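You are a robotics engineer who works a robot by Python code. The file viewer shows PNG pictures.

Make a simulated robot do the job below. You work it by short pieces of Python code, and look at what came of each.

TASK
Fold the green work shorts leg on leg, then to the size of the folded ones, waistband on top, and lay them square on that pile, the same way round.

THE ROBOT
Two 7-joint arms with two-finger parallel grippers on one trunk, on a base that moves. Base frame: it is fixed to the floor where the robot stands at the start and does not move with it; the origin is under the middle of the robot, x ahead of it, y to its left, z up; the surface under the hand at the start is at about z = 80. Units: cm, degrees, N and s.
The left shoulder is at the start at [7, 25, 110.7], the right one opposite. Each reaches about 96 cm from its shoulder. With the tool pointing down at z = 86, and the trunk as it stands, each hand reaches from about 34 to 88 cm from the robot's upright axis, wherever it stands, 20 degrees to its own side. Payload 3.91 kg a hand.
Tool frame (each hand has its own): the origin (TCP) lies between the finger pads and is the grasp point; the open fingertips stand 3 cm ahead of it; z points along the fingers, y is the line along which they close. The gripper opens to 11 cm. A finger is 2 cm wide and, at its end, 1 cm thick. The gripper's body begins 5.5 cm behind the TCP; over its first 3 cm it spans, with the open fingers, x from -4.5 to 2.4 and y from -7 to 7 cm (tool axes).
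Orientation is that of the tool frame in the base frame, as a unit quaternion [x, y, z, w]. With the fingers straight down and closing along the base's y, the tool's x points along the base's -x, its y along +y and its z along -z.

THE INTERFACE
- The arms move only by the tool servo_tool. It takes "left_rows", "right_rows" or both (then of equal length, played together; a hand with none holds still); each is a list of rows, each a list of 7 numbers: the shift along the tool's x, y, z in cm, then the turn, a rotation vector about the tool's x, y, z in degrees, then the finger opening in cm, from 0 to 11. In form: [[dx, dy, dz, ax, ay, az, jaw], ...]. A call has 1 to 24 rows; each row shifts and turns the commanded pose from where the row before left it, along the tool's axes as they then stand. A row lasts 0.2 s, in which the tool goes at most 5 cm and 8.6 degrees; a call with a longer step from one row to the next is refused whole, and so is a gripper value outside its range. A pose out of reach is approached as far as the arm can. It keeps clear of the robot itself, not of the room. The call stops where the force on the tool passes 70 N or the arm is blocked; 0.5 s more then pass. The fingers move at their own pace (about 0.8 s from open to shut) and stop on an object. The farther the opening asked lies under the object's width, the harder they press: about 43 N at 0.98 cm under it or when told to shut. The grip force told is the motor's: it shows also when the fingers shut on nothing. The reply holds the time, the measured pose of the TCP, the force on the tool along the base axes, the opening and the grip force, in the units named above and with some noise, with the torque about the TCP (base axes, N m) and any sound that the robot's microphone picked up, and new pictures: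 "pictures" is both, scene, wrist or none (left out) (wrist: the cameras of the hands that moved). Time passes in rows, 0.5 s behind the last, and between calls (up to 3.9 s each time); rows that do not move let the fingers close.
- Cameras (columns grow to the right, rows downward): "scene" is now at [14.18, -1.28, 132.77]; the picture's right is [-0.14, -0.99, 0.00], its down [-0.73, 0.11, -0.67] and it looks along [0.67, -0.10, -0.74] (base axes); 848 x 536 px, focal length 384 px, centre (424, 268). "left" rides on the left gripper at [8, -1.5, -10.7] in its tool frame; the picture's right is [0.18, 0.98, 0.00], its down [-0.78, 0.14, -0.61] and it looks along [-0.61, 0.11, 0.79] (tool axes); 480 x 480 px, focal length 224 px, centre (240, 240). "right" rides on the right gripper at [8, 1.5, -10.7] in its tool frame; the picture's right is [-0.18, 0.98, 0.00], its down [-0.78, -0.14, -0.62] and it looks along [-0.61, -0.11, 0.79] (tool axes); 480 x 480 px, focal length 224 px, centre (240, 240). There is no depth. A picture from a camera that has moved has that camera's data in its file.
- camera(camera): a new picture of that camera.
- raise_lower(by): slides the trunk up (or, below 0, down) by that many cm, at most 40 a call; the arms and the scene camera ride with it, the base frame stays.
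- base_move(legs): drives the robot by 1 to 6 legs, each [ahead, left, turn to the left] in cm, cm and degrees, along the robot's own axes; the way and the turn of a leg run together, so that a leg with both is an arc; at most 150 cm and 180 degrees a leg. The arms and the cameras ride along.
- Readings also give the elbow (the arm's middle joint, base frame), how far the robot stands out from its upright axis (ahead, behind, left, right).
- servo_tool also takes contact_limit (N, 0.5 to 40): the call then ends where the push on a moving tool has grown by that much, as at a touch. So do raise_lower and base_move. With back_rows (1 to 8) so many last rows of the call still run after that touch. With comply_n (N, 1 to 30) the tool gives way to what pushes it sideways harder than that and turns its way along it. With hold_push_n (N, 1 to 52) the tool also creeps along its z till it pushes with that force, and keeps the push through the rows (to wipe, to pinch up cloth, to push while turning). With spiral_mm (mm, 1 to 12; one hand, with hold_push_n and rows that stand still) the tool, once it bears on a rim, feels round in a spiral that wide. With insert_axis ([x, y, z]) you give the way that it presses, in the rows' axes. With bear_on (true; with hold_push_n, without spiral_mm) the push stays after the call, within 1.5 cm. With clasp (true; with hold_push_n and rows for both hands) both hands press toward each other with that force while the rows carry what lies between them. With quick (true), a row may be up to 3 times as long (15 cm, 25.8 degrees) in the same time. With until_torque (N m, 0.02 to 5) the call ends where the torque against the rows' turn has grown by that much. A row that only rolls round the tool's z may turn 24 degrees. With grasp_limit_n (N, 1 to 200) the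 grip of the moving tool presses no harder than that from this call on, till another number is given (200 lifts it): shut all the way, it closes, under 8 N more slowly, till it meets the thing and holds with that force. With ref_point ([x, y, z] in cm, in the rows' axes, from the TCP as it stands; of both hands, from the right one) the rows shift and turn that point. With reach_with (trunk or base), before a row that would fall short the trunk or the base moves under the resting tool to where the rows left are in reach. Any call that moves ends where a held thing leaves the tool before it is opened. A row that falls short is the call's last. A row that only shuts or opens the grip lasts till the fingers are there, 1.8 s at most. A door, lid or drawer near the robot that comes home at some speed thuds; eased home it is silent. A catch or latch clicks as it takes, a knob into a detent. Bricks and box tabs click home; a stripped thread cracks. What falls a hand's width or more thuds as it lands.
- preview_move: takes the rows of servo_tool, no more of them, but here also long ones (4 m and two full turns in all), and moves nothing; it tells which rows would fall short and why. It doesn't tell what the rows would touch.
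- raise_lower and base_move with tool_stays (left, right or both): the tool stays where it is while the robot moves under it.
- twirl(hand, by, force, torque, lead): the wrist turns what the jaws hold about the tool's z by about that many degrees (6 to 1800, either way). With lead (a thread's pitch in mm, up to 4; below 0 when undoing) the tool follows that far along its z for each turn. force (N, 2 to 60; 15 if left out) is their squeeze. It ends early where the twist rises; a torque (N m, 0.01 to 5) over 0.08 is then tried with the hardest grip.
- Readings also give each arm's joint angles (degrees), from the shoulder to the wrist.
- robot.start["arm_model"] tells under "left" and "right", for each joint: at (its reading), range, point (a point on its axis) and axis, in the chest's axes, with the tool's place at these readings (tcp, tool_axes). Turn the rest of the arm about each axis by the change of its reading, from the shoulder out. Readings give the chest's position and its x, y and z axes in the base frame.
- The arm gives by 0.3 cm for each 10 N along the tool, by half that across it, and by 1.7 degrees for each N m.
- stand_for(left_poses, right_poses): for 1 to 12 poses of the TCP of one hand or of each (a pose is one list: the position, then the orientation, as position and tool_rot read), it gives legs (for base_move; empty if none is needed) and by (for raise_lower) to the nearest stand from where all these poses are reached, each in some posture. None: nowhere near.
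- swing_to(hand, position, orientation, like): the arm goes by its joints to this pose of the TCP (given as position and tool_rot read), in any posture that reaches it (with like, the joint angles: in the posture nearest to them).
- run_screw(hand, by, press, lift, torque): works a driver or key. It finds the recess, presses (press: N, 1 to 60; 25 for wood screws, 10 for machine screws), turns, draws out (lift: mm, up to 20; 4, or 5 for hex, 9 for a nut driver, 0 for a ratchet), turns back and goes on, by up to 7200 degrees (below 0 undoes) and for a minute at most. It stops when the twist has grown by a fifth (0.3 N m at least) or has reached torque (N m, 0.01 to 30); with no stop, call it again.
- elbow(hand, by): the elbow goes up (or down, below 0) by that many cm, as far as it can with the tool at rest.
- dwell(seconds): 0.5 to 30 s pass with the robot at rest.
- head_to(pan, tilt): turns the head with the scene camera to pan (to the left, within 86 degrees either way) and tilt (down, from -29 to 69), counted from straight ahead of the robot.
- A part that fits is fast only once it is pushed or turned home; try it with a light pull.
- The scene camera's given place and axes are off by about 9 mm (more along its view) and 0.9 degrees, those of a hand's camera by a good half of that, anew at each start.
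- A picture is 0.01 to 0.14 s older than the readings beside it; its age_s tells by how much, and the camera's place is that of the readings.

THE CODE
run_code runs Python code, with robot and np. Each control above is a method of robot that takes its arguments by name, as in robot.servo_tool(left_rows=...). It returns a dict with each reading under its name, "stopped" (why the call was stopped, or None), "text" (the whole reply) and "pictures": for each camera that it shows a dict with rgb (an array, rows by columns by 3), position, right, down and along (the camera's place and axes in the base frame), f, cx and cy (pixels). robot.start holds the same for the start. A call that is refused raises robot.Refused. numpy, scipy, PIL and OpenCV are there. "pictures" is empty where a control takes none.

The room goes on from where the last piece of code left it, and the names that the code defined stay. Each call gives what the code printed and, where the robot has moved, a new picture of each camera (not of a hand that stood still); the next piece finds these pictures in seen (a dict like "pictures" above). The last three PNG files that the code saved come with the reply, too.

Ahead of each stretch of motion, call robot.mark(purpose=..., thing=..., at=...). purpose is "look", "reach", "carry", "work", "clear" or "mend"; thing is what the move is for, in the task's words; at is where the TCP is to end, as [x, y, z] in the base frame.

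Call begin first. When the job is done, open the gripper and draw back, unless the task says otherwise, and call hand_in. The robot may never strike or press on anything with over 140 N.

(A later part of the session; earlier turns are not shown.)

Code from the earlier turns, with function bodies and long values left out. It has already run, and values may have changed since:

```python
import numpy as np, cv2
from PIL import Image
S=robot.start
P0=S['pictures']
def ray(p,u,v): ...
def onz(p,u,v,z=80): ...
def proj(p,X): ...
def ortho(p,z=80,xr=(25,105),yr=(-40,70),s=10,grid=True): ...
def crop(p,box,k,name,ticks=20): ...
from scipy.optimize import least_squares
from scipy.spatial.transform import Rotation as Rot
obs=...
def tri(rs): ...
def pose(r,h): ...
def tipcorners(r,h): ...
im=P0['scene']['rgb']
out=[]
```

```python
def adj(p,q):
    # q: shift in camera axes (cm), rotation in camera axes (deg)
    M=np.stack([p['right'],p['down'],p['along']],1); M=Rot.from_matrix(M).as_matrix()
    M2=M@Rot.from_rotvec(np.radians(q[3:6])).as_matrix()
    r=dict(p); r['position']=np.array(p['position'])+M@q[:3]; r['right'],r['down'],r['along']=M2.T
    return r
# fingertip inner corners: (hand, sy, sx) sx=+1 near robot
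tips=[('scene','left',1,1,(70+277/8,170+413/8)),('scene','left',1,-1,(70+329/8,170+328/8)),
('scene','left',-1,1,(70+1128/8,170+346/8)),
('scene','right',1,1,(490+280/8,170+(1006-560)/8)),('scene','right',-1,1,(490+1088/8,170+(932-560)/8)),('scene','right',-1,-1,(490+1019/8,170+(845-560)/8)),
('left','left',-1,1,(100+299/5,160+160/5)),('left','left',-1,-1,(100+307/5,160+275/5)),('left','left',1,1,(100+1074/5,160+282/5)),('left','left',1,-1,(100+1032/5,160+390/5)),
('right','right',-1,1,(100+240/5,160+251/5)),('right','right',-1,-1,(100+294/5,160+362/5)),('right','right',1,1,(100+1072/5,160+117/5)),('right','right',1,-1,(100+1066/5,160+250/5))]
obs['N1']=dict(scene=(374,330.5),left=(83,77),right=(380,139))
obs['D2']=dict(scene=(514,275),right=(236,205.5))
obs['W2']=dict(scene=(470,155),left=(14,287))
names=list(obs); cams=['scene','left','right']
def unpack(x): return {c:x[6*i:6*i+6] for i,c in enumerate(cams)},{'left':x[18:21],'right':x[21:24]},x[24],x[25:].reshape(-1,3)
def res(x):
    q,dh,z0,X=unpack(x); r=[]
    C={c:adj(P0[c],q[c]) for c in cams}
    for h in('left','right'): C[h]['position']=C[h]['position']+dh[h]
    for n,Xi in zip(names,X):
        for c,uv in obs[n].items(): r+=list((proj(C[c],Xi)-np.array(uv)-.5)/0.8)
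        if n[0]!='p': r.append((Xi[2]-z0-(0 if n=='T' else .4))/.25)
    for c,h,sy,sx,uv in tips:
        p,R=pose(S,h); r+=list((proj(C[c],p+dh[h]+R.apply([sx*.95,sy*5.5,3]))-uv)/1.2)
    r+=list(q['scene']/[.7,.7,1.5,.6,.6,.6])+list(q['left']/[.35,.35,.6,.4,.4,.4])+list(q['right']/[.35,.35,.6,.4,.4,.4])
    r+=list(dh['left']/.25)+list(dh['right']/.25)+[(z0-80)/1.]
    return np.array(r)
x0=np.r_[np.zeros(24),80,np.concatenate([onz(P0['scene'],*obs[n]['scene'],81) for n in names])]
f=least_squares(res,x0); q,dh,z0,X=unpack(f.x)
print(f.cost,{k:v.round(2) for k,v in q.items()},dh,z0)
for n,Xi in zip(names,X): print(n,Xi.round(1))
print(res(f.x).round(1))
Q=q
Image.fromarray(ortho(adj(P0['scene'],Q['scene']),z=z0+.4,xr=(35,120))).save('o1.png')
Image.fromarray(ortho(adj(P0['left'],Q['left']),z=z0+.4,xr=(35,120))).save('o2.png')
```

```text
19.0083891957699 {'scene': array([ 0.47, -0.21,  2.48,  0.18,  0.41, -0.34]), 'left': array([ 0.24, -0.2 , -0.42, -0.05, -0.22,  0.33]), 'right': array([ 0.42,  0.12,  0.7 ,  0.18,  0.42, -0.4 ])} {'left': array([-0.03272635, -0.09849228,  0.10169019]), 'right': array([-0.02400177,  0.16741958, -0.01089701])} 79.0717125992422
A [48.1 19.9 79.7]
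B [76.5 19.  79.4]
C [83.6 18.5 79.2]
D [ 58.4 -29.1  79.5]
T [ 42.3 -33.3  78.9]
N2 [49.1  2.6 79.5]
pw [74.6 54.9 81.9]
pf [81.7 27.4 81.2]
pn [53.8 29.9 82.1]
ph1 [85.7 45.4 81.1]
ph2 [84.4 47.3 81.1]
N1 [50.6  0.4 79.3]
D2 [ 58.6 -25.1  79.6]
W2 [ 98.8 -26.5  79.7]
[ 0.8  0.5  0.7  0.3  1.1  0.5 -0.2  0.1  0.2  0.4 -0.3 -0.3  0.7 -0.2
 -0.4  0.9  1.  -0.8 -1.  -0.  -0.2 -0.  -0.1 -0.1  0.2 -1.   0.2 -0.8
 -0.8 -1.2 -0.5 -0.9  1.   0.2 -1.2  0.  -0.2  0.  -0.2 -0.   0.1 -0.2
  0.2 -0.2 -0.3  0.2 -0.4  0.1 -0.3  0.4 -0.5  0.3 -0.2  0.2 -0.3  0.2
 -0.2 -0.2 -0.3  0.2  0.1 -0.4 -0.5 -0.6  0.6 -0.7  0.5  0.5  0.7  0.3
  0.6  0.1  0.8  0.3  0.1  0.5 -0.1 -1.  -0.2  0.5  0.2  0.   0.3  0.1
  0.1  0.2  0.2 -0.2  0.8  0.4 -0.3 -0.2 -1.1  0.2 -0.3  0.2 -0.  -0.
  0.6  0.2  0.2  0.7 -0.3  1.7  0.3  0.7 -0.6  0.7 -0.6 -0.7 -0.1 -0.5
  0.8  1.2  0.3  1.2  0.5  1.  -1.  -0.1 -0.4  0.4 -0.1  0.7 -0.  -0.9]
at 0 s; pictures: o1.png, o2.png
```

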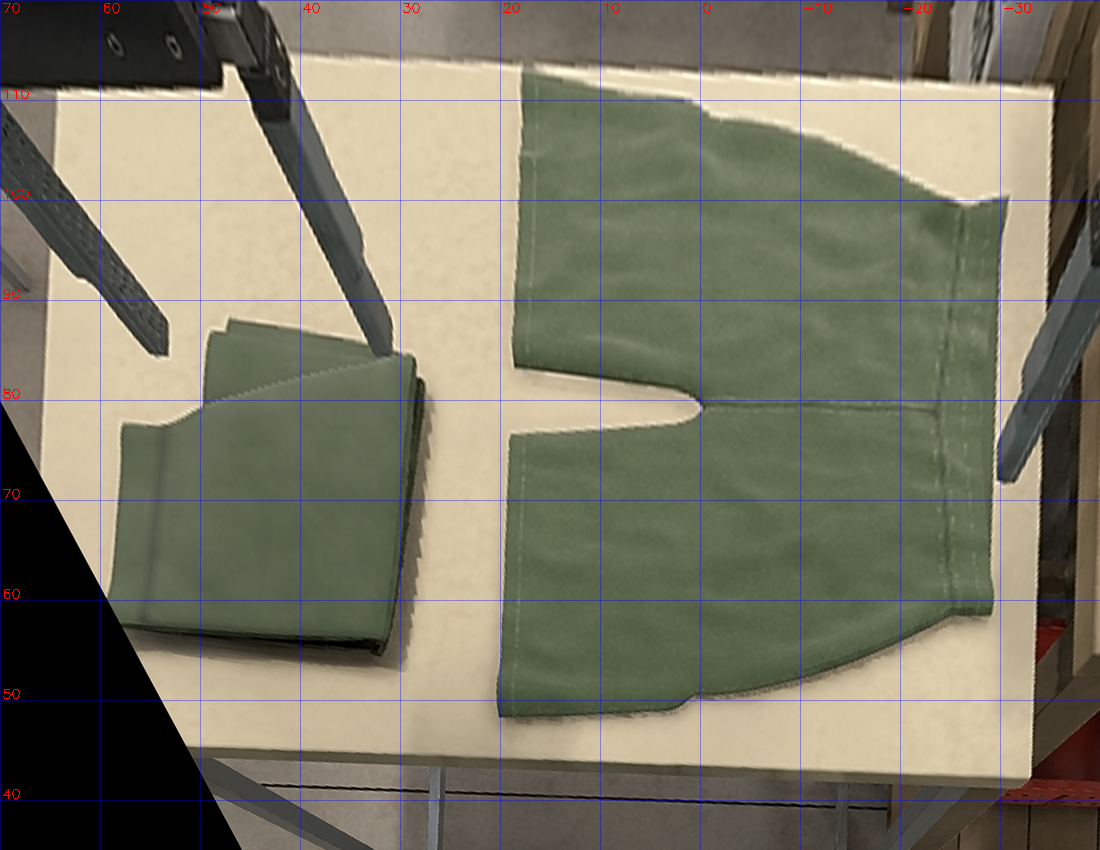

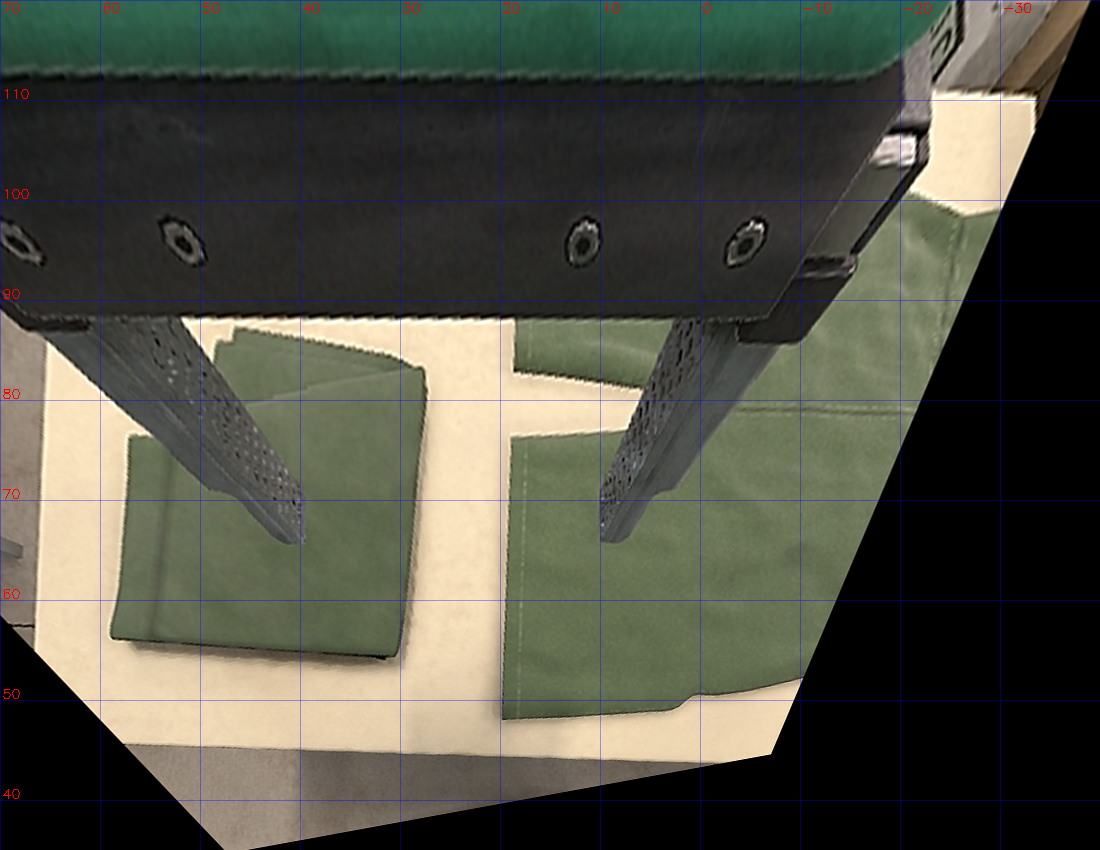

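```python
C0={c:adj(P0[c],Q[c]) for c in cams}
crop(P0['scene'],(100,350,620,536),3,'a.png')
print('bar right end',tri([ray(C0['scene'],490,460),ray(C0['right'],226,98)]))
print('bar left end',tri([ray(C0['scene'],166,496),ray(C0['right'],467,60)]))
for uv in((492,482),(178,519)): print('foot',onz(C0['scene'],*uv,0))
for uv in((290,27),(250,20),(330,12)): print('base',onz(C0['right'],*uv,5),onz(C0['right'],*uv,25))

DOWN=Rot.from_quat([0,1,0,0])
def ori(yaw=0,tilt_x=0,tilt_y=0):
    # yaw about base z; tilt_x>0: fingers point toward +x ; tilt_y>0: fingers point toward +y
    return Rot.from_rotvec(np.radians([tilt_y,-tilt_x,0]))*Rot.from_euler('z',yaw,degrees=True)*DOWN
def torows(p,R,seq):
    rows=[]
    for P,Rn,j in seq:
        d=R.inv().apply(np.array(P,float)-p); a=np.degrees((R.inv()*Rn).as_rotvec())
        rows.append([*map(float,d),*map(float,a),float(j)]); p=np.array(P,float);R=Rn
    return rows
last=S
for yl in(90,-90):
  for yr in (90,-90):
    L=[((52,16,86),ori(yl),5),((52,16,82.5),ori(yl),5),((32,16,90),ori(yl),5),((50,16,105),ori(yl),5),((72,16,84),ori(yl),5),((78,16,84),ori(yl),5)]
    Rr=[((62,-24.5,86),ori(yr),5),((62,-24.5,82.5),ori(yr),5),((42,-24.5,88),ori(yr),5),((50,-24.5,95),ori(yr),5),((61,-24.5,84),ori(yr),5),((68,-24.5,84),ori(yr),5)]
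    r=robot.preview_move(left_rows=torows(*pose(S,'left'),L),right_rows=torows(*pose(S,'right'),Rr))
    print(yl,yr,r['text'])
```

```text
bar right end (array([ 46.84190115, -27.79811447,  10.68848545]), [np.float64(0.6442913942296166), np.float64(0.6442913942296229)])
bar left end (array([50.3063879 , 62.22996957, 11.99824728]), [np.float64(0.29051807883551545), np.float64(0.29051807883550995)])
foot [ 43.81160401 -28.50756859   0.        ]
foot [47.41027375 63.77802147  0.        ]
base [29.29337954 -0.80681079  5.        ] [30.72687631 -4.30092185 25.        ]
base [ 24.9030633  -15.04555809   5.        ] [ 27.11127481 -16.02710129  25.        ]
base [27.8339842  13.42246526  5.        ] [29.52500572  7.41745764 25.        ]
90 90 left hand would fall short: row 3, 4 (row 3: joint 6, 7 at its end (1 is at the shoulder); short by 6.9 cm and 0.0 degrees; another posture of the arm reaches the last pose; with reach_with the robot looks for a place from which the rows are in reach)
right hand would fall short: row 1, 2, 3, 4, 5, 6 (row 1: joint 7 at its end (1 is at the shoulder); short by 11.8 cm and 38.0 degrees; another posture of the arm reaches the last pose; with reach_with the robot looks for a place from which the rows are in reach)
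90 -90 left hand would fall short: row 3, 4 (row 3: joint 6, 7 at its end (1 is at the shoulder); short by 6.9 cm and 0.0 degrees; another posture of the arm reaches the last pose; with reach_with the robot looks for a place from which the rows are in reach)
-90 90 left hand would fall short: row 3 (row 3: joint 4 at its end (1 is at the shoulder); short by 1.4 cm and 0.0 degrees; another posture of the arm reaches the last pose; with reach_with the robot looks for a place from which the rows are in reach)
right hand would fall short: row 1, 2, 3, 4, 5, 6 (row 1: joint 7 at its end (1 is at the shoulder); short by 11.8 cm and 38.0 degrees; another posture of the arm reaches the last pose; with reach_with the robot looks for a place from which the rows are in reach)
-90 -90 left hand would fall short: row 3 (row 3: joint 4 at its end (1 is at the shoulder); short by 1.4 cm and 0.0 degrees; another posture of the arm reaches the last pose; with reach_with the robot looks for a place from which the rows are in reach)
at 0 s; pictures: scene, a.png
```

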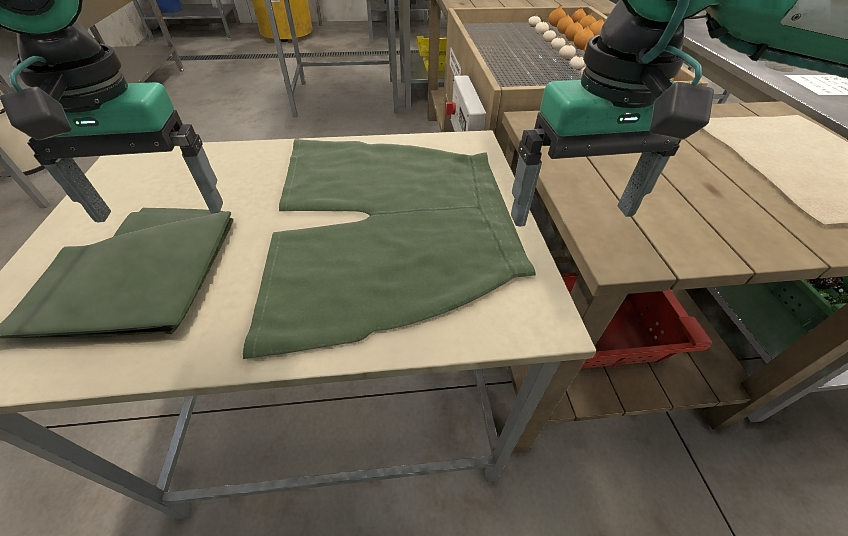

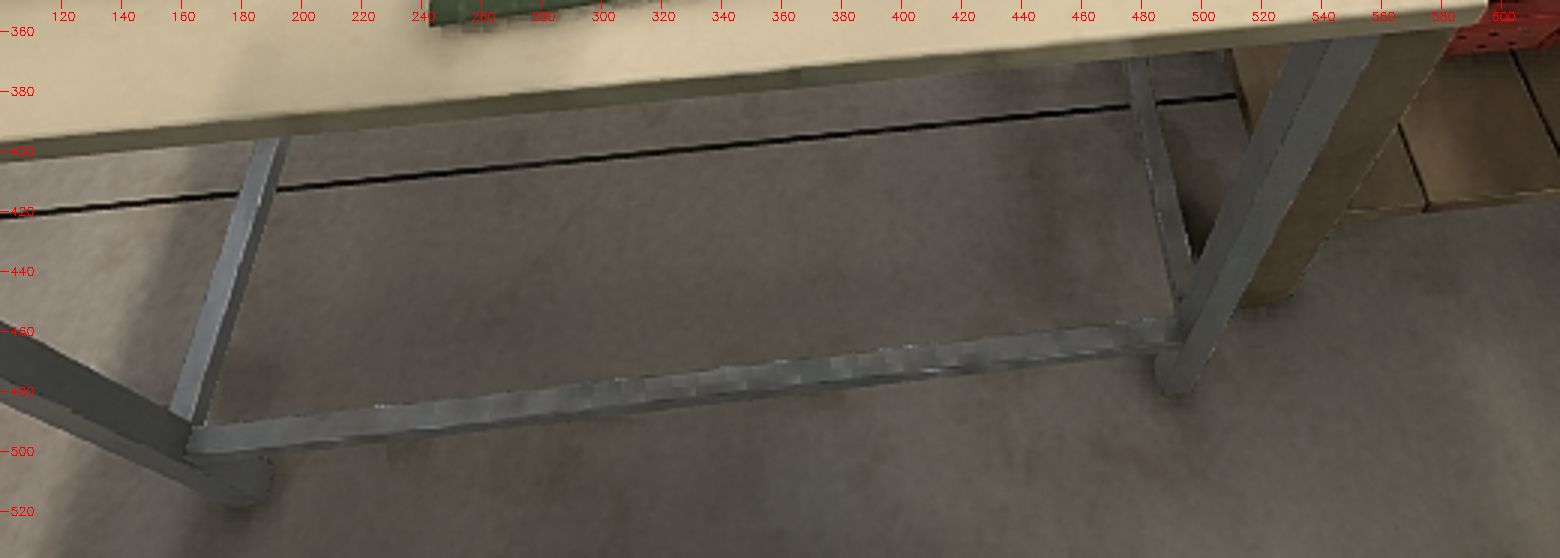

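```python
from scipy.spatial.transform import Slerp
from scipy.interpolate import PchipInterpolator
def path(p0,R0,j0,keys,n,ease=True):
    # keys: list of (t, pos, Rot, jaw), t in (0,1]
    ts=[0]+[k[0] for k in keys]
    Pp=PchipInterpolator(ts,np.array([p0]+[k[1] for k in keys],float))
    Rs=Slerp(ts,Rot.concatenate([R0]+[k[2] for k in keys])); js=[j0]+[k[3] for k in keys]
    out=[]
    for i in range(1,n+1):
        t=i/n
        if ease: t=0.5*t+0.5*(3*t*t-2*t**3)
        t=min(t,1)
        out.append((Pp(t),Rs([t])[0],float(np.interp(t,ts,js))))
    return out
JAW={'left':11.,'right':11.}
def brief(r):
    print('t',r.get('time_s'),'stopped:',r['stopped'])
    for h in('left','right'):
        print(h,r[h+'_position'],'F',r[h+'_force'],'w',r[h+'_width'],'g',r[h+'_gripper_force'],'q',r[h+'_joint angles'])
    print('base',r['robot x, y, heading'],'chest',r['chest position'])
def mkrows(n,L=None,R=None,ease=True):
    kw={}
    for h,k in(('left',L),('right',R)):
        if k is not None:
            p,Ro=pose(last,h); kw[h+'_rows']=torows(p,Ro,path(p,Ro,JAW[h],k,n,ease))
    return kw
def servo(**kw):
    global last
    r=robot.servo_tool(**kw); last=r
    for h in('left','right'):
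        if h+'_rows' in kw: JAW[h]=kw[h+'_rows'][-1][6]
    brief(r); return r
def go(n,L=None,R=None,ease=True,**kw):
    return servo(**mkrows(n,L,R,ease),**kw)
def cam(p,c): return adj(p,Q[c])
O1=ori(-91.4)
robot.mark(purpose='reach',thing='near leg of the green work shorts',at=[52.2,16,85.5])
r=go(15,L=[(1,(52.2,16,85.8),O1,5)],R=[(1,(62.3,-25,85.8),O1,5)])
print(r['text'])
```

```text
t 4.3 stopped: None
left [52.08, 16.03, 85.89] F [0.0, 0.2, 0.4] w 4.97 g 0.1 q [91.5, 41.6, -100.6, 112.9, 87.3, -80.5, -20.0]
right [62.21, -24.93, 85.89] F [-0.1, 0.2, 0.2] w 4.9 g 0.0 q [96.5, 43.7, -107.5, 94.8, -86.4, 76.6, -38.8]
base [-0.06, -0.07, -0.1] chest [0.45, -0.02, 110.78]
time_s: 4.3
left_position: [52.08, 16.03, 85.89]
left_tool_rot: [0.716, 0.698, -0.002, 0.0]
left_force: [0.0, 0.2, 0.4]
left_ft_torque: [-0.03, 0.0, -0.01]
left_width: 4.97
left_gripper_force: 0.1
left_joint angles: [91.5, 41.6, -100.6, 112.9, 87.3, -80.5, -20.0]
left_elbow: [38.22, 50.1, 111.2]
right_position: [62.21, -24.93, 85.89]
right_tool_rot: [0.714, 0.7, -0.001, 0.0]
right_force: [-0.1, 0.2, 0.2]
right_ft_torque: [-0.02, -0.01, -0.01]
right_width: 4.9
right_gripper_force: 0.0
right_joint angles: [96.5, 43.7, -107.5, 94.8, -86.4, 76.6, -38.8]
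right_elbow: [37.09, -51.19, 113.58]
left joints allow a turn about the tool's z of: [150.0, -190.0]
right joints allow a turn about the tool's z of: [210.0, -130.0]
trunk travel left (down, up): [-54.2, 39.8]
robot x, y, heading: [-0.06, -0.07, -0.1]
stands out: [68.0, 29.0, 58.0, 59.0]
chest position: [0.45, -0.02, 110.78]
chest axes: [[1.0, 0.0, -0.0041], [0.0, 1.0, 0.0002], [0.0041, -0.0002, 1.0]]
head pan, tilt: [-8.3, 47.4]
at 4 s; pictures: scene, right, left
```

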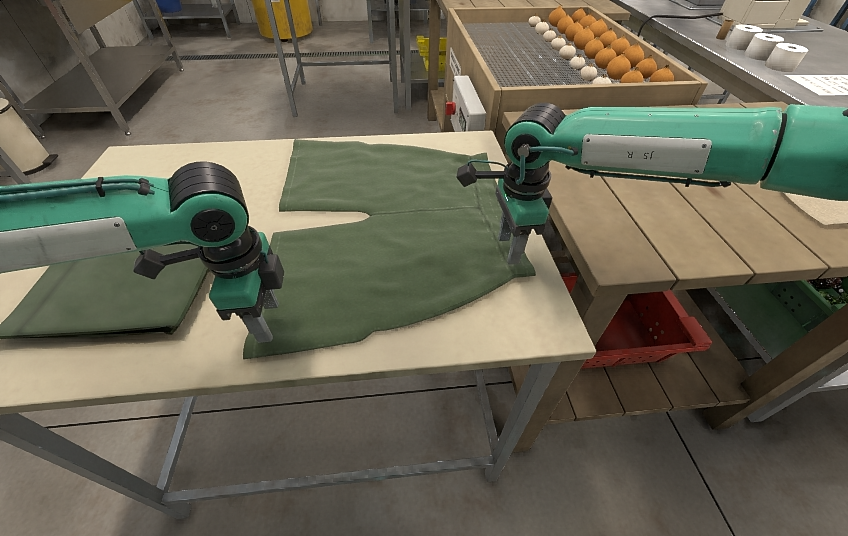

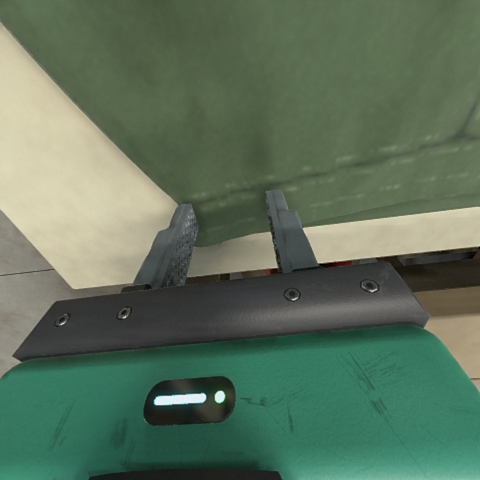

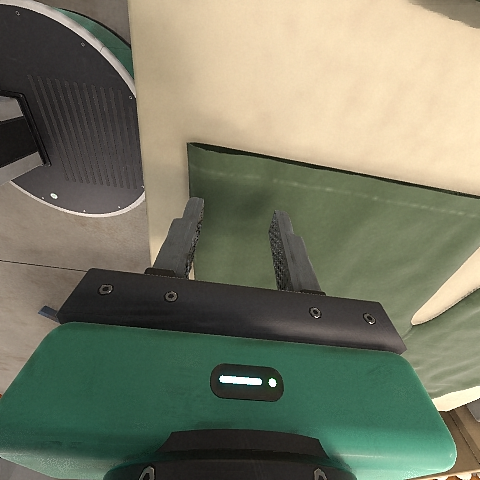

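```python
crop(seen['left'],(150,110,400,300),5,'a.png')
crop(seen['right'],(130,130,400,300),5,'b.png')
Image.fromarray(np.hstack([ortho(cam(seen['left'],'left'),z=79.9,xr=(42,70),yr=(5,30),s=25),ortho(cam(seen['right'],'right'),z=79.9,xr=(50,78),yr=(-36,-11),s=25)])).save('c.png')
print('A',tri([ray(C0['left'],227.5,86.5),ray(cam(seen['left'],'left'),187,143),ray(C0['scene'],243,358.5)]))
PA=seen
```

```text
A (array([47.95375804, 19.77132819, 80.23116477]), [np.float64(0.15777650672081125), np.float64(0.1353688153481774), np.float64(0.08834966541951852)])
at 4 s; pictures: a.png, b.png, c.png
```

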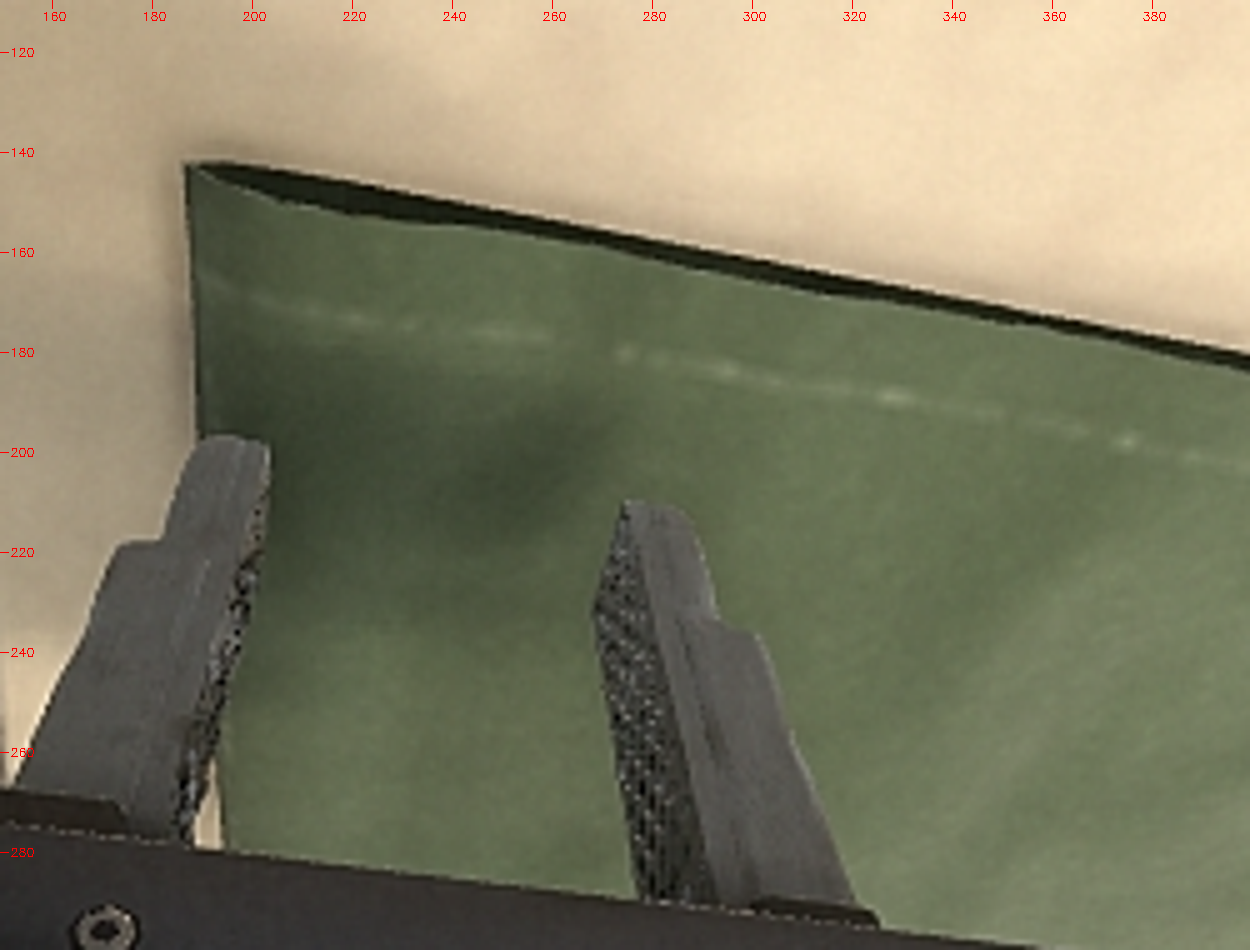

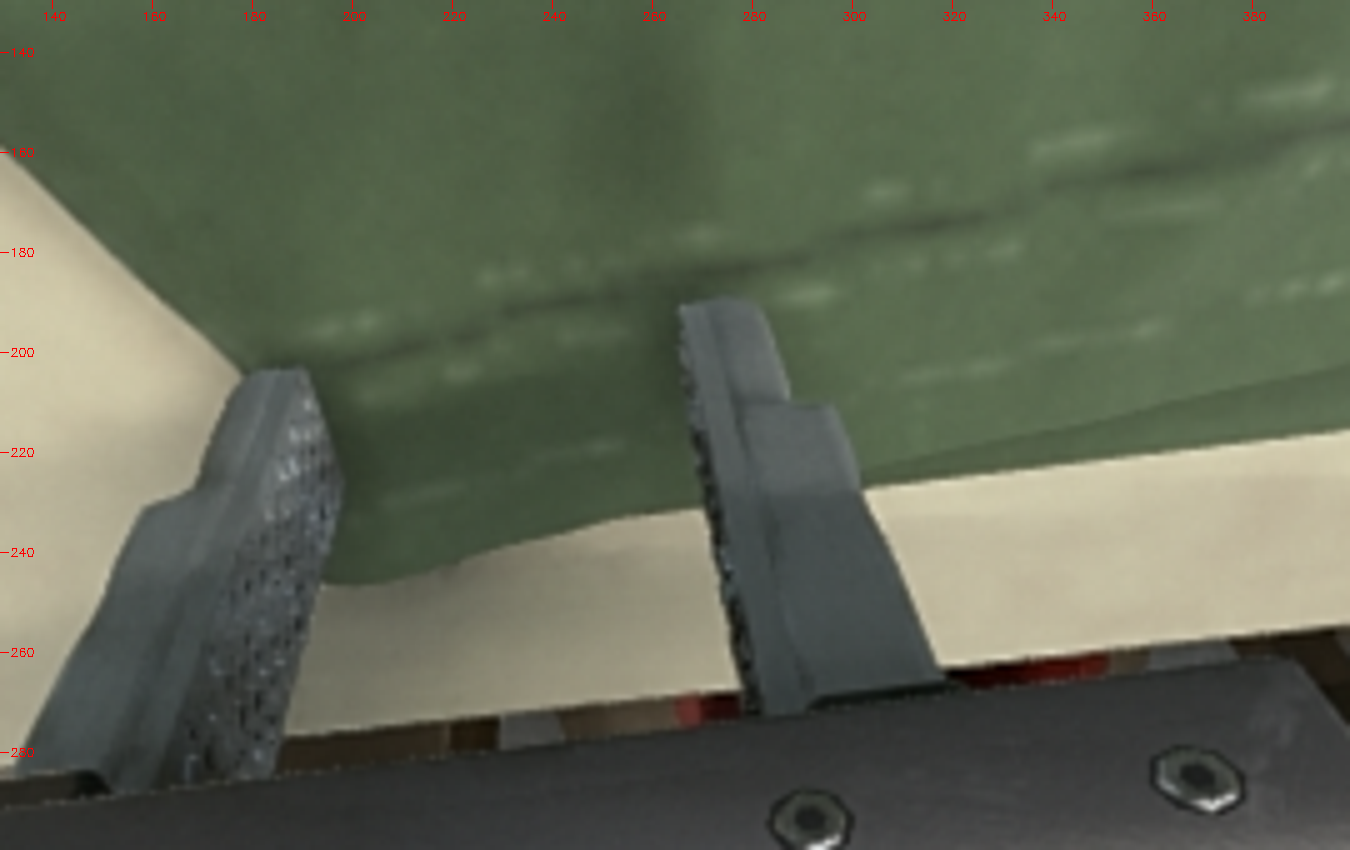

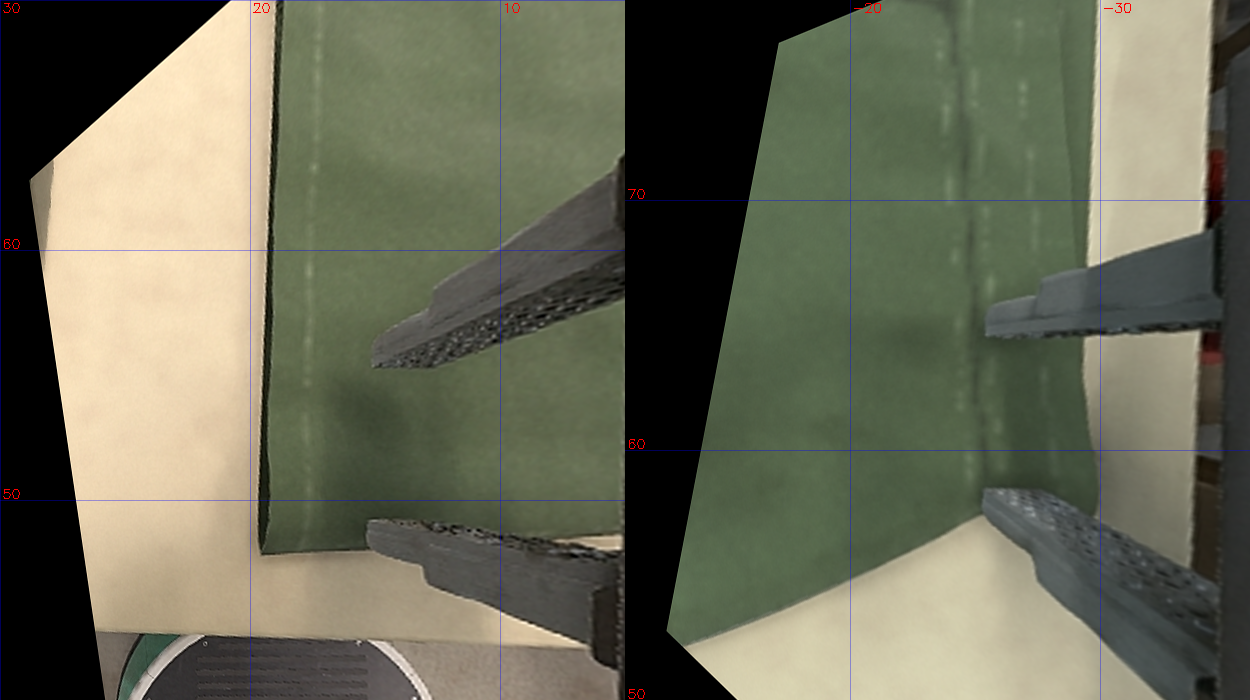

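```python
robot.mark(purpose='reach',thing='near leg of the green work shorts',at=[51.7,16,83.2])
r=go(3,L=[(1,(51.7,16,84.2),O1,5)],R=[(1,(61.6,-25,84.2),O1,5)],contact_limit=6)
still=lambda j,n:[[0,0,0,0,0,0,j]]*n
cl=[[0,0,0,0,0,0,float(j)] for j in np.linspace(5,0,11)[1:]]
rows=still(5,8)+cl+still(0,2)
r=servo(left_rows=rows,right_rows=rows,hold_push_n=7)
print(r['text'])
```

```text
t 5.5 stopped: None
left [51.68, 16.0, 84.16] F [0.0, 0.4, 0.3] w 4.97 g 0.1 q [89.9, 41.4, -101.5, 113.3, 84.9, -79.4, -19.1]
right [61.55, -24.93, 84.26] F [0.0, 0.2, -0.1] w 4.9 g 0.0 q [95.2, 44.1, -108.1, 96.0, -88.2, 75.0, -37.2]
base [-0.06, -0.07, -0.1] chest [0.47, -0.01, 110.78]
t 16.8 stopped: None
left [51.82, 15.95, 82.9] F [1.0, -1.0, 8.2] w 0.38 g 18.5 q [88.4, 41.2, -101.7, 112.7, 83.1, -78.5, -18.9]
right [61.65, -24.89, 83.22] F [0.0, 1.8, 7.6] w 0.57 g 26.9 q [93.8, 44.0, -107.8, 95.4, -88.9, 74.1, -37.4]
base [-0.06, -0.07, -0.1] chest [0.34, -0.03, 110.77]
time_s: 16.8
left_position: [51.82, 15.95, 82.9]
left_tool_rot: [0.715, 0.699, 0.004, 0.004]
left_force: [1.0, -1.0, 8.2]
left_mean force: [0.33, -0.03, 6.26]
left_ft_torque: [-0.13, -0.07, 0.0]
left_width: 0.38
left_gripper_force: 18.5
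left_joint angles: [88.4, 41.2, -101.7, 112.7, 83.1, -78.5, -18.9]
left_elbow: [38.41, 49.9, 109.49]
right_position: [61.65, -24.89, 83.22]
right_tool_rot: [0.718, 0.697, 0.004, 0.001]
right_force: [0.0, 1.8, 7.6]
right_mean force: [-0.16, 0.3, 6.47]
right_ft_torque: [0.02, -0.04, 0.0]
right_width: 0.57
right_gripper_force: 26.9
right_joint angles: [93.8, 44.0, -107.8, 95.4, -88.9, 74.1, -37.4]
right_elbow: [37.08, -51.4, 112.21]
left joints allow a turn about the tool's z of: [150.0, -190.0]
right joints allow a turn about the tool's z of: [210.0, -130.0]
trunk travel left (down, up): [-54.2, 39.8]
robot x, y, heading: [-0.06, -0.07, -0.1]
stands out: [67.0, 29.0, 57.0, 60.0]
chest position: [0.34, -0.03, 110.77]
chest axes: [[1.0, 0.0, -0.003], [0.0, 1.0, 0.0001], [0.003, -0.0001, 1.0]]
head pan, tilt: [-8.3, 47.4]
at 17 s; pictures: scene, right, left
```

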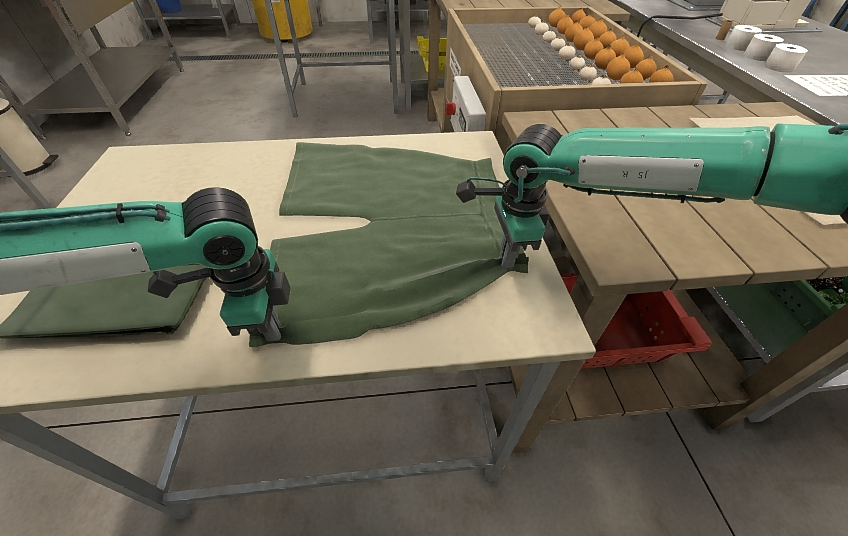

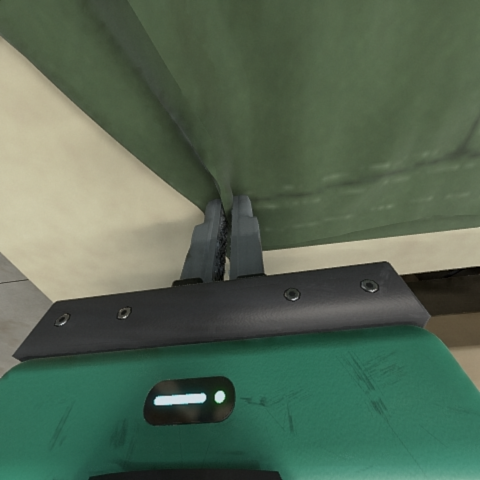

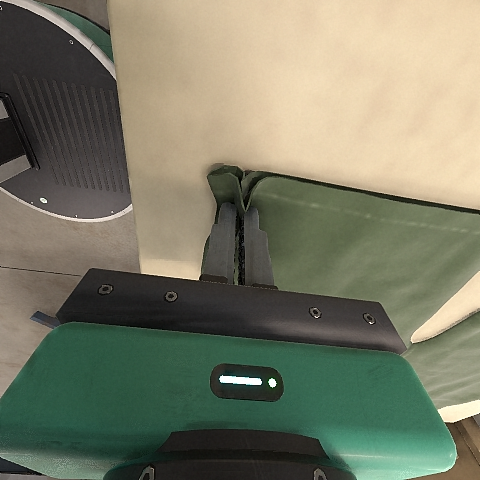

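```python
crop(seen['left'],(160,130,360,290),6,'a.png')
crop(seen['right'],(130,110,330,280),6,'b.png')
Image.fromarray(ortho(cam(seen['scene'],'scene'),z=80.3,xr=(35,120))).save('o1.png')
```

```text
at 17 s; pictures: a.png, b.png, o1.png
```

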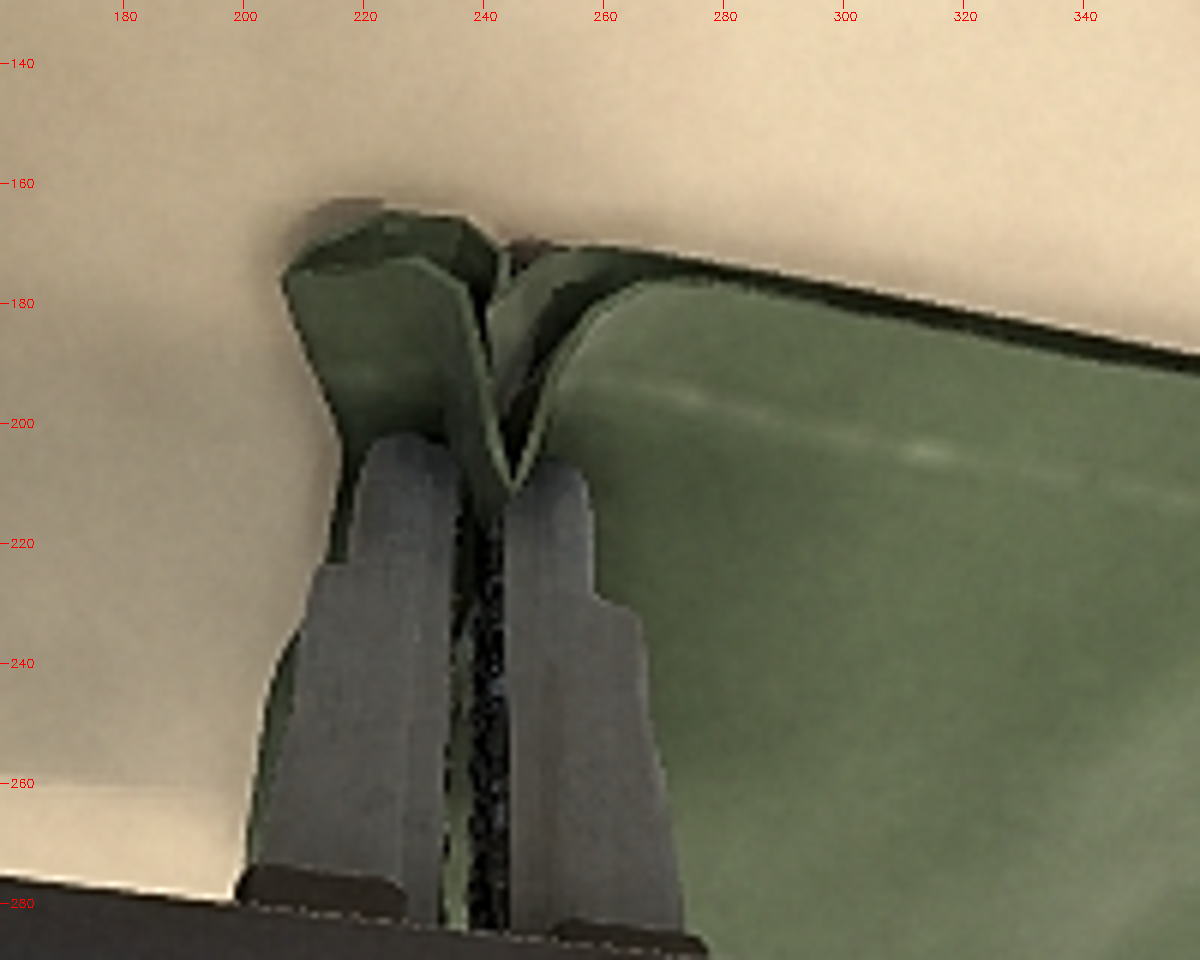

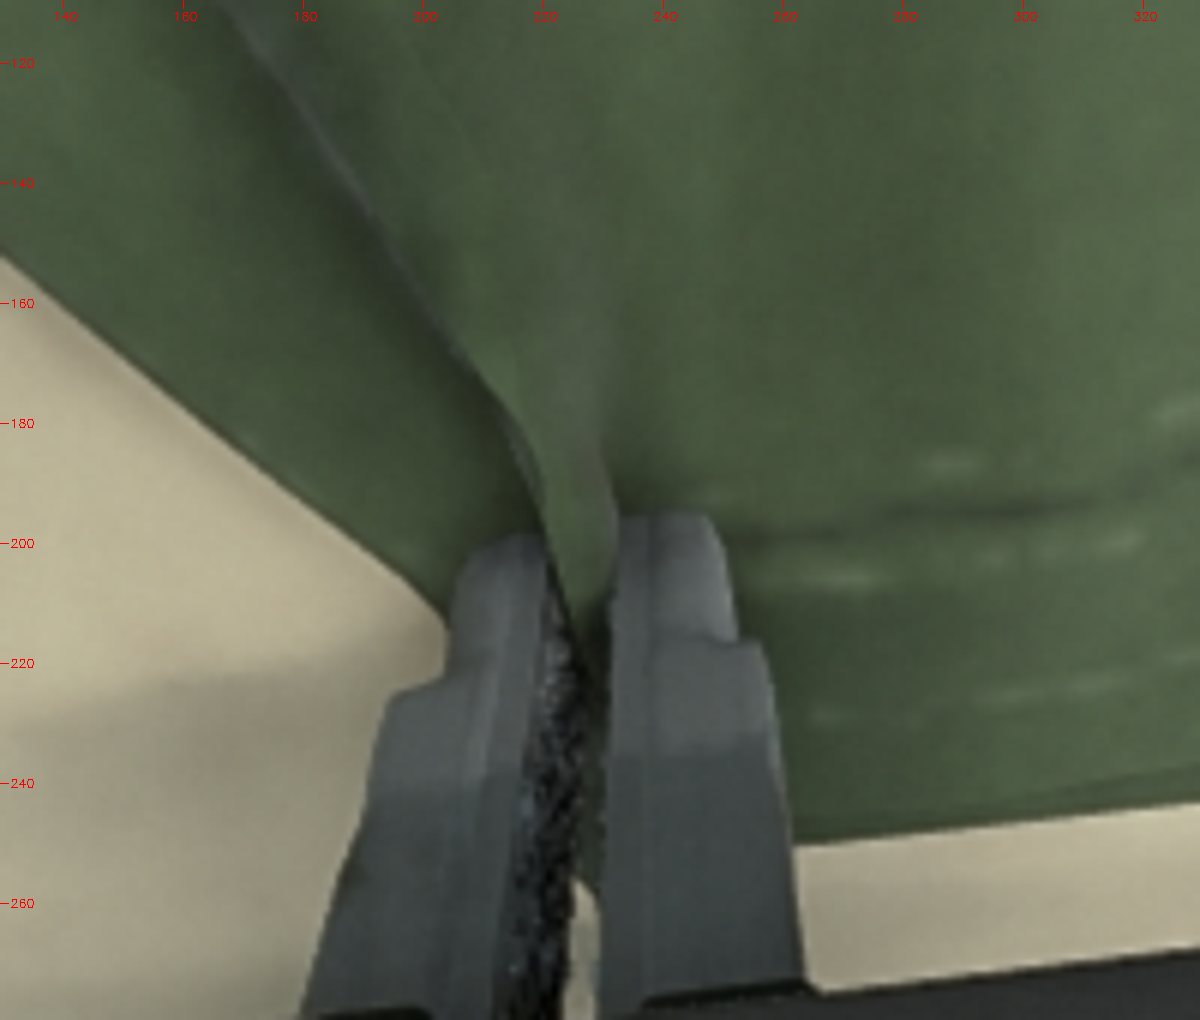

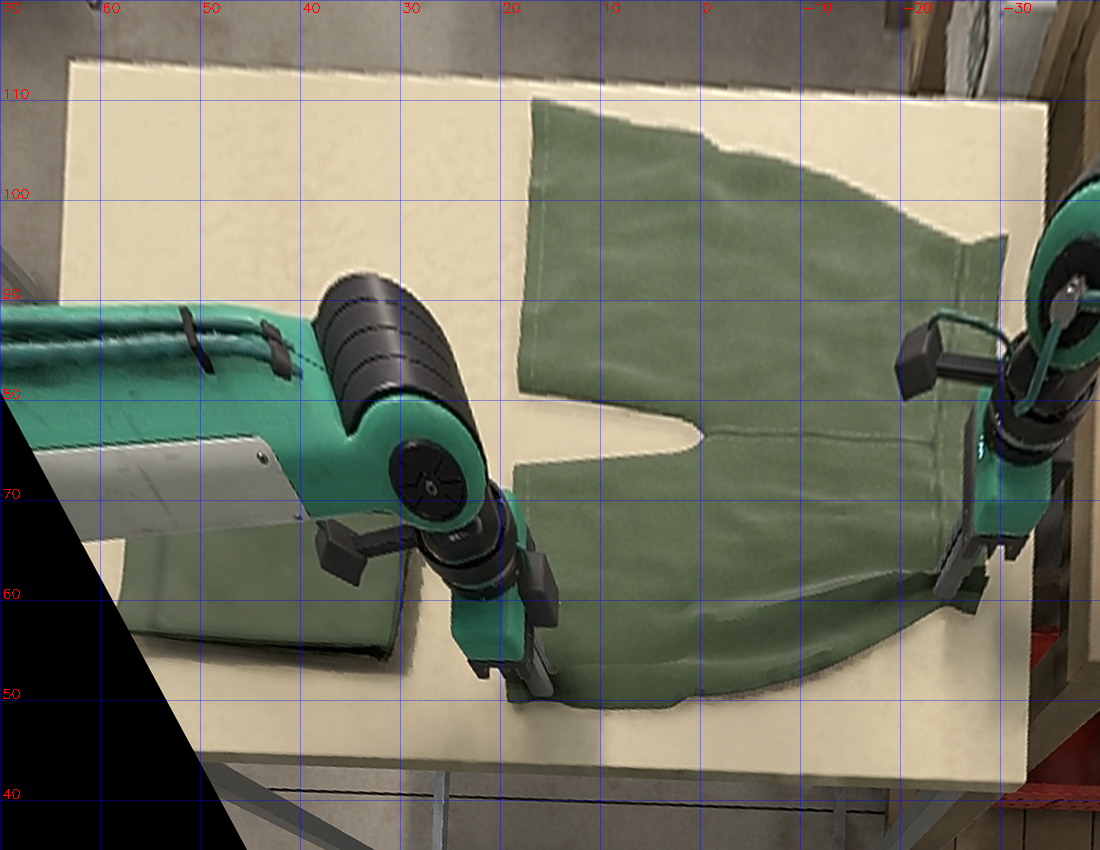

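```python
robot.mark(purpose='work',thing='green work shorts: draw nearer and fold leg on leg',at=[35,16,90])
kw=mkrows(16,L=[(.2,(49.5,16,85.3),O1,0),(1,(35,16,90),O1,0)],R=[(.2,(59.4,-24.8,85.2),O1,0),(1,(44.8,-24.7,87.2),O1,0)])
pv=robot.preview_move(**kw); print(pv['text'])
if 'short' not in pv['text']:
    r=servo(**kw)
```

```text
every row is in reach
t 20.4 stopped: None
left [34.93, 16.05, 89.71] F [1.0, -2.3, -1.0] w 0.35 g 43.1 q [94.1, 47.0, -98.1, 141.8, 87.7, -84.8, 3.4]
right [44.79, -24.76, 86.96] F [-0.3, 2.4, -0.4] w 0.5 g 43.3 q [98.7, 58.0, -108.1, 127.4, -92.6, 78.6, -19.9]
base [-0.06, -0.07, -0.1] chest [0.36, -0.01, 110.61]
at 20 s; pictures: scene, right, left
```

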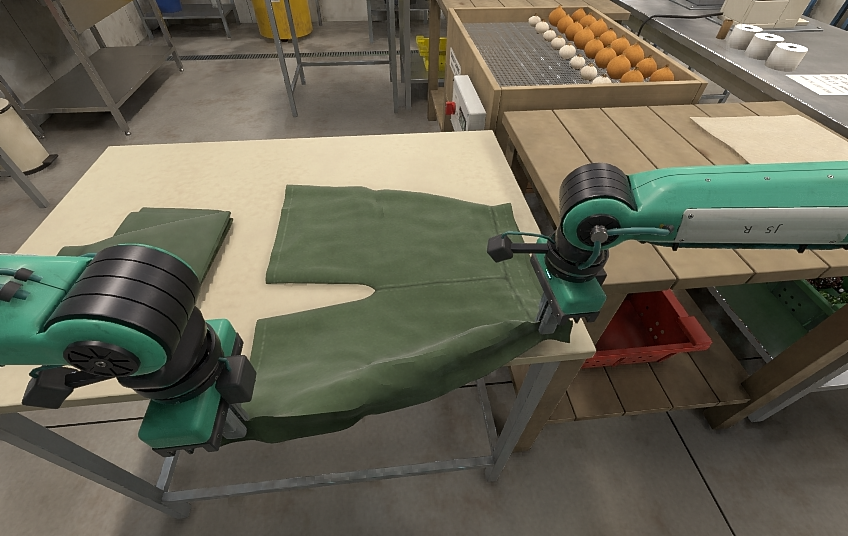

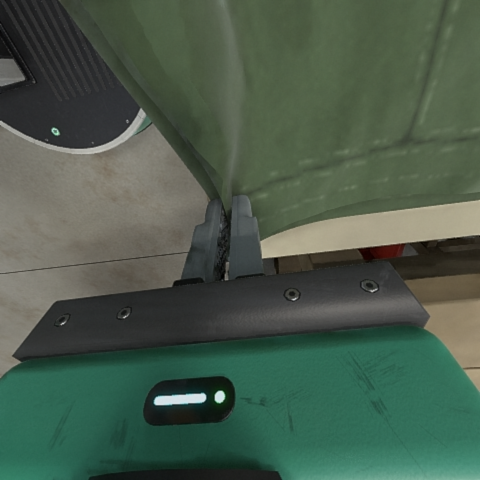

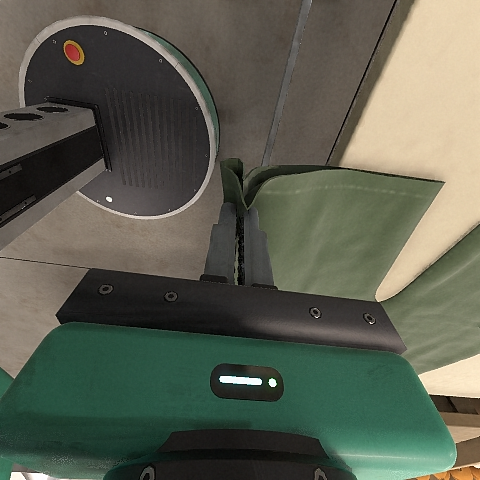

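```python
ZT=79.75
def res2(x):
    r=res(x); r[-1]=(x[24]-ZT)/.1
    q,dh,z0,X=unpack(x)
    c=adj(PA['left'],q['left']); c['position']=c['position']+dh['left']
    return np.r_[r,(proj(c,X[0])-[187,143])/1.5]
f=least_squares(res2,f.x); Q,dh,z0,X=unpack(f.x)
print(f.cost,{k:v.round(2) for k,v in Q.items()},dh,z0)
for n,Xi in zip(names,X): print(n,Xi.round(1))
PILE={n:Xi for n,Xi in zip(names,X) if n[0]=='p'}
Image.fromarray(ortho(cam(seen['scene'],'scene'),z=80.3,xr=(30,105))).save('o1.png')
cl_=cam(seen['left'],'left')
print([onz(cl_,*uv,z).round(1) for uv,z in(((219,130),5),((219,130),15),((219,130),25),((287,80),12),((264,160),12))])
```

```text
21.664806505327288 {'scene': array([ 0.38, -0.21,  2.66,  0.29,  0.48, -0.38]), 'left': array([ 0.32, -0.16, -0.5 ,  0.14, -0.48,  0.21]), 'right': array([ 0.38,  0.15,  0.68,  0.29,  0.54, -0.38])} {'left': array([-0.0565782 , -0.23664384,  0.14068747]), 'right': array([-0.00528507,  0.29526592,  0.06317594])} 79.72321113280185
A [47.9 19.5 80.4]
B [76.  18.7 80. ]
C [83.  18.2 79.9]
D [ 58.1 -28.8  80.1]
T [ 42.2 -33.   79.5]
N2 [48.9  2.5 80.1]
pw [73.8 53.8 82.6]
pf [81.  27.  81.8]
pn [53.6 29.5 82.5]
ph1 [84.4 44.4 82.1]
ph2 [83.1 46.2 82.1]
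N1 [50.4  0.3 79.9]
D2 [ 58.3 -24.8  80.3]
W2 [ 97.9 -26.3  80.4]
[array([27.9,  3.8,  5. ]), array([28.5,  5.9, 15. ]), array([29.2,  8.1, 25. ]), array([48.7, 23.2, 12. ]), array([46.8, -2.9, 12. ])]
at 20 s; pictures: o1.png
```

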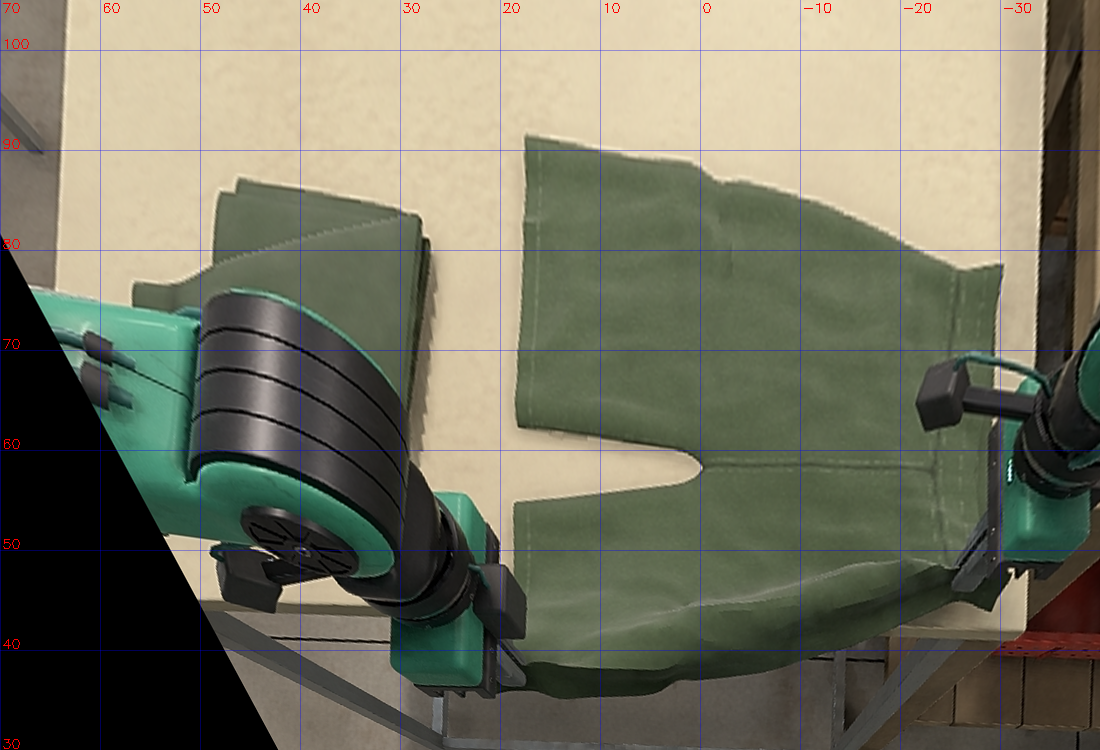

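```python
def tcp(tip,R): return np.array(tip,float)-R.apply([0,0,3])
def tipof(h):
    p,R=pose(last,h); return p+R.apply([0,0,3])
ZC=80.1
def arc(xc,Rs,ths,ys,tilts,yaws,n,jaw=0,ease=True):
    out=[]
    for i in range(1,n+1):
        t=i/n
        if ease: t=.5*t+.5*(3*t*t-2*t**3)
        f_=lambda a:float(np.interp(t,np.linspace(0,1,len(a)),a))
        th=np.radians(f_(ths)); Ro=ori(f_(yaws),tilt_x=f_(tilts))
        out.append((tcp([xc+f_(Rs)*np.cos(th),f_(ys),ZC+f_(Rs)*np.sin(th)],Ro),Ro,jaw))
    return out
def polar(h,xc):
    t=tipof(h); return np.hypot(t[0]-xc,t[2]-ZC),np.degrees(np.arctan2(t[2]-ZC,t[0]-xc)),t[1]
kw={}
for h,xc,R1,y1 in(('left',58.6,24.3,15.2),('right',58.1,13.3,-25.1)):
    R0,th0,y0=polar(h,xc); print(h,R0,th0)
    kw[h+'_rows']=torows(*pose(last,h),arc(xc,[R0,R1],[th0,np.degrees(np.arccos(-6/R1))],[y0,y1],[0,0],[-91.4,-91.4],14))
pv=robot.preview_move(**kw); print(pv['text'])
robot.mark(purpose='work',thing='green work shorts: fold leg on leg',at=[64.6,15.2,106.6])
if 'short' not in pv['text']:
    r=servo(**kw)
    r=robot.base_move(legs=[[12,0,0]]); last=r; brief(r)
```

```text
left 24.587839177547476 164.40514665580938
right 13.878676073221618 163.85126063510285
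every row is in reach
t 23.7 stopped: None
left [52.66, 15.05, 106.55] F [-0.4, -1.8, -1.2] w 0.35 g 42.6 q [107.2, 39.2, -88.4, 107.7, 106.5, -97.8, -21.9]
right [52.11, -25.12, 94.94] F [-0.2, 1.6, 0.2] w 0.5 g 43.2 q [105.9, 53.4, -104.1, 115.0, -82.2, 85.1, -28.6]
base [-0.06, -0.07, -0.1] chest [0.41, -0.03, 110.66]
t 25.9 stopped: None
left [64.6, 15.11, 106.59] F [0.3, -1.7, -1.4] w 0.35 g 43.2 q [107.2, 39.2, -88.4, 107.7, 106.5, -97.8, -21.9]
right [64.05, -25.1, 94.96] F [-0.3, 2.0, 0.0] w 0.5 g 42.8 q [105.9, 53.4, -104.1, 115.0, -82.2, 85.1, -28.5]
base [11.78, 0.01, -0.3] chest [12.39, -0.05, 110.68]
at 26 s; pictures: scene, right, left
```

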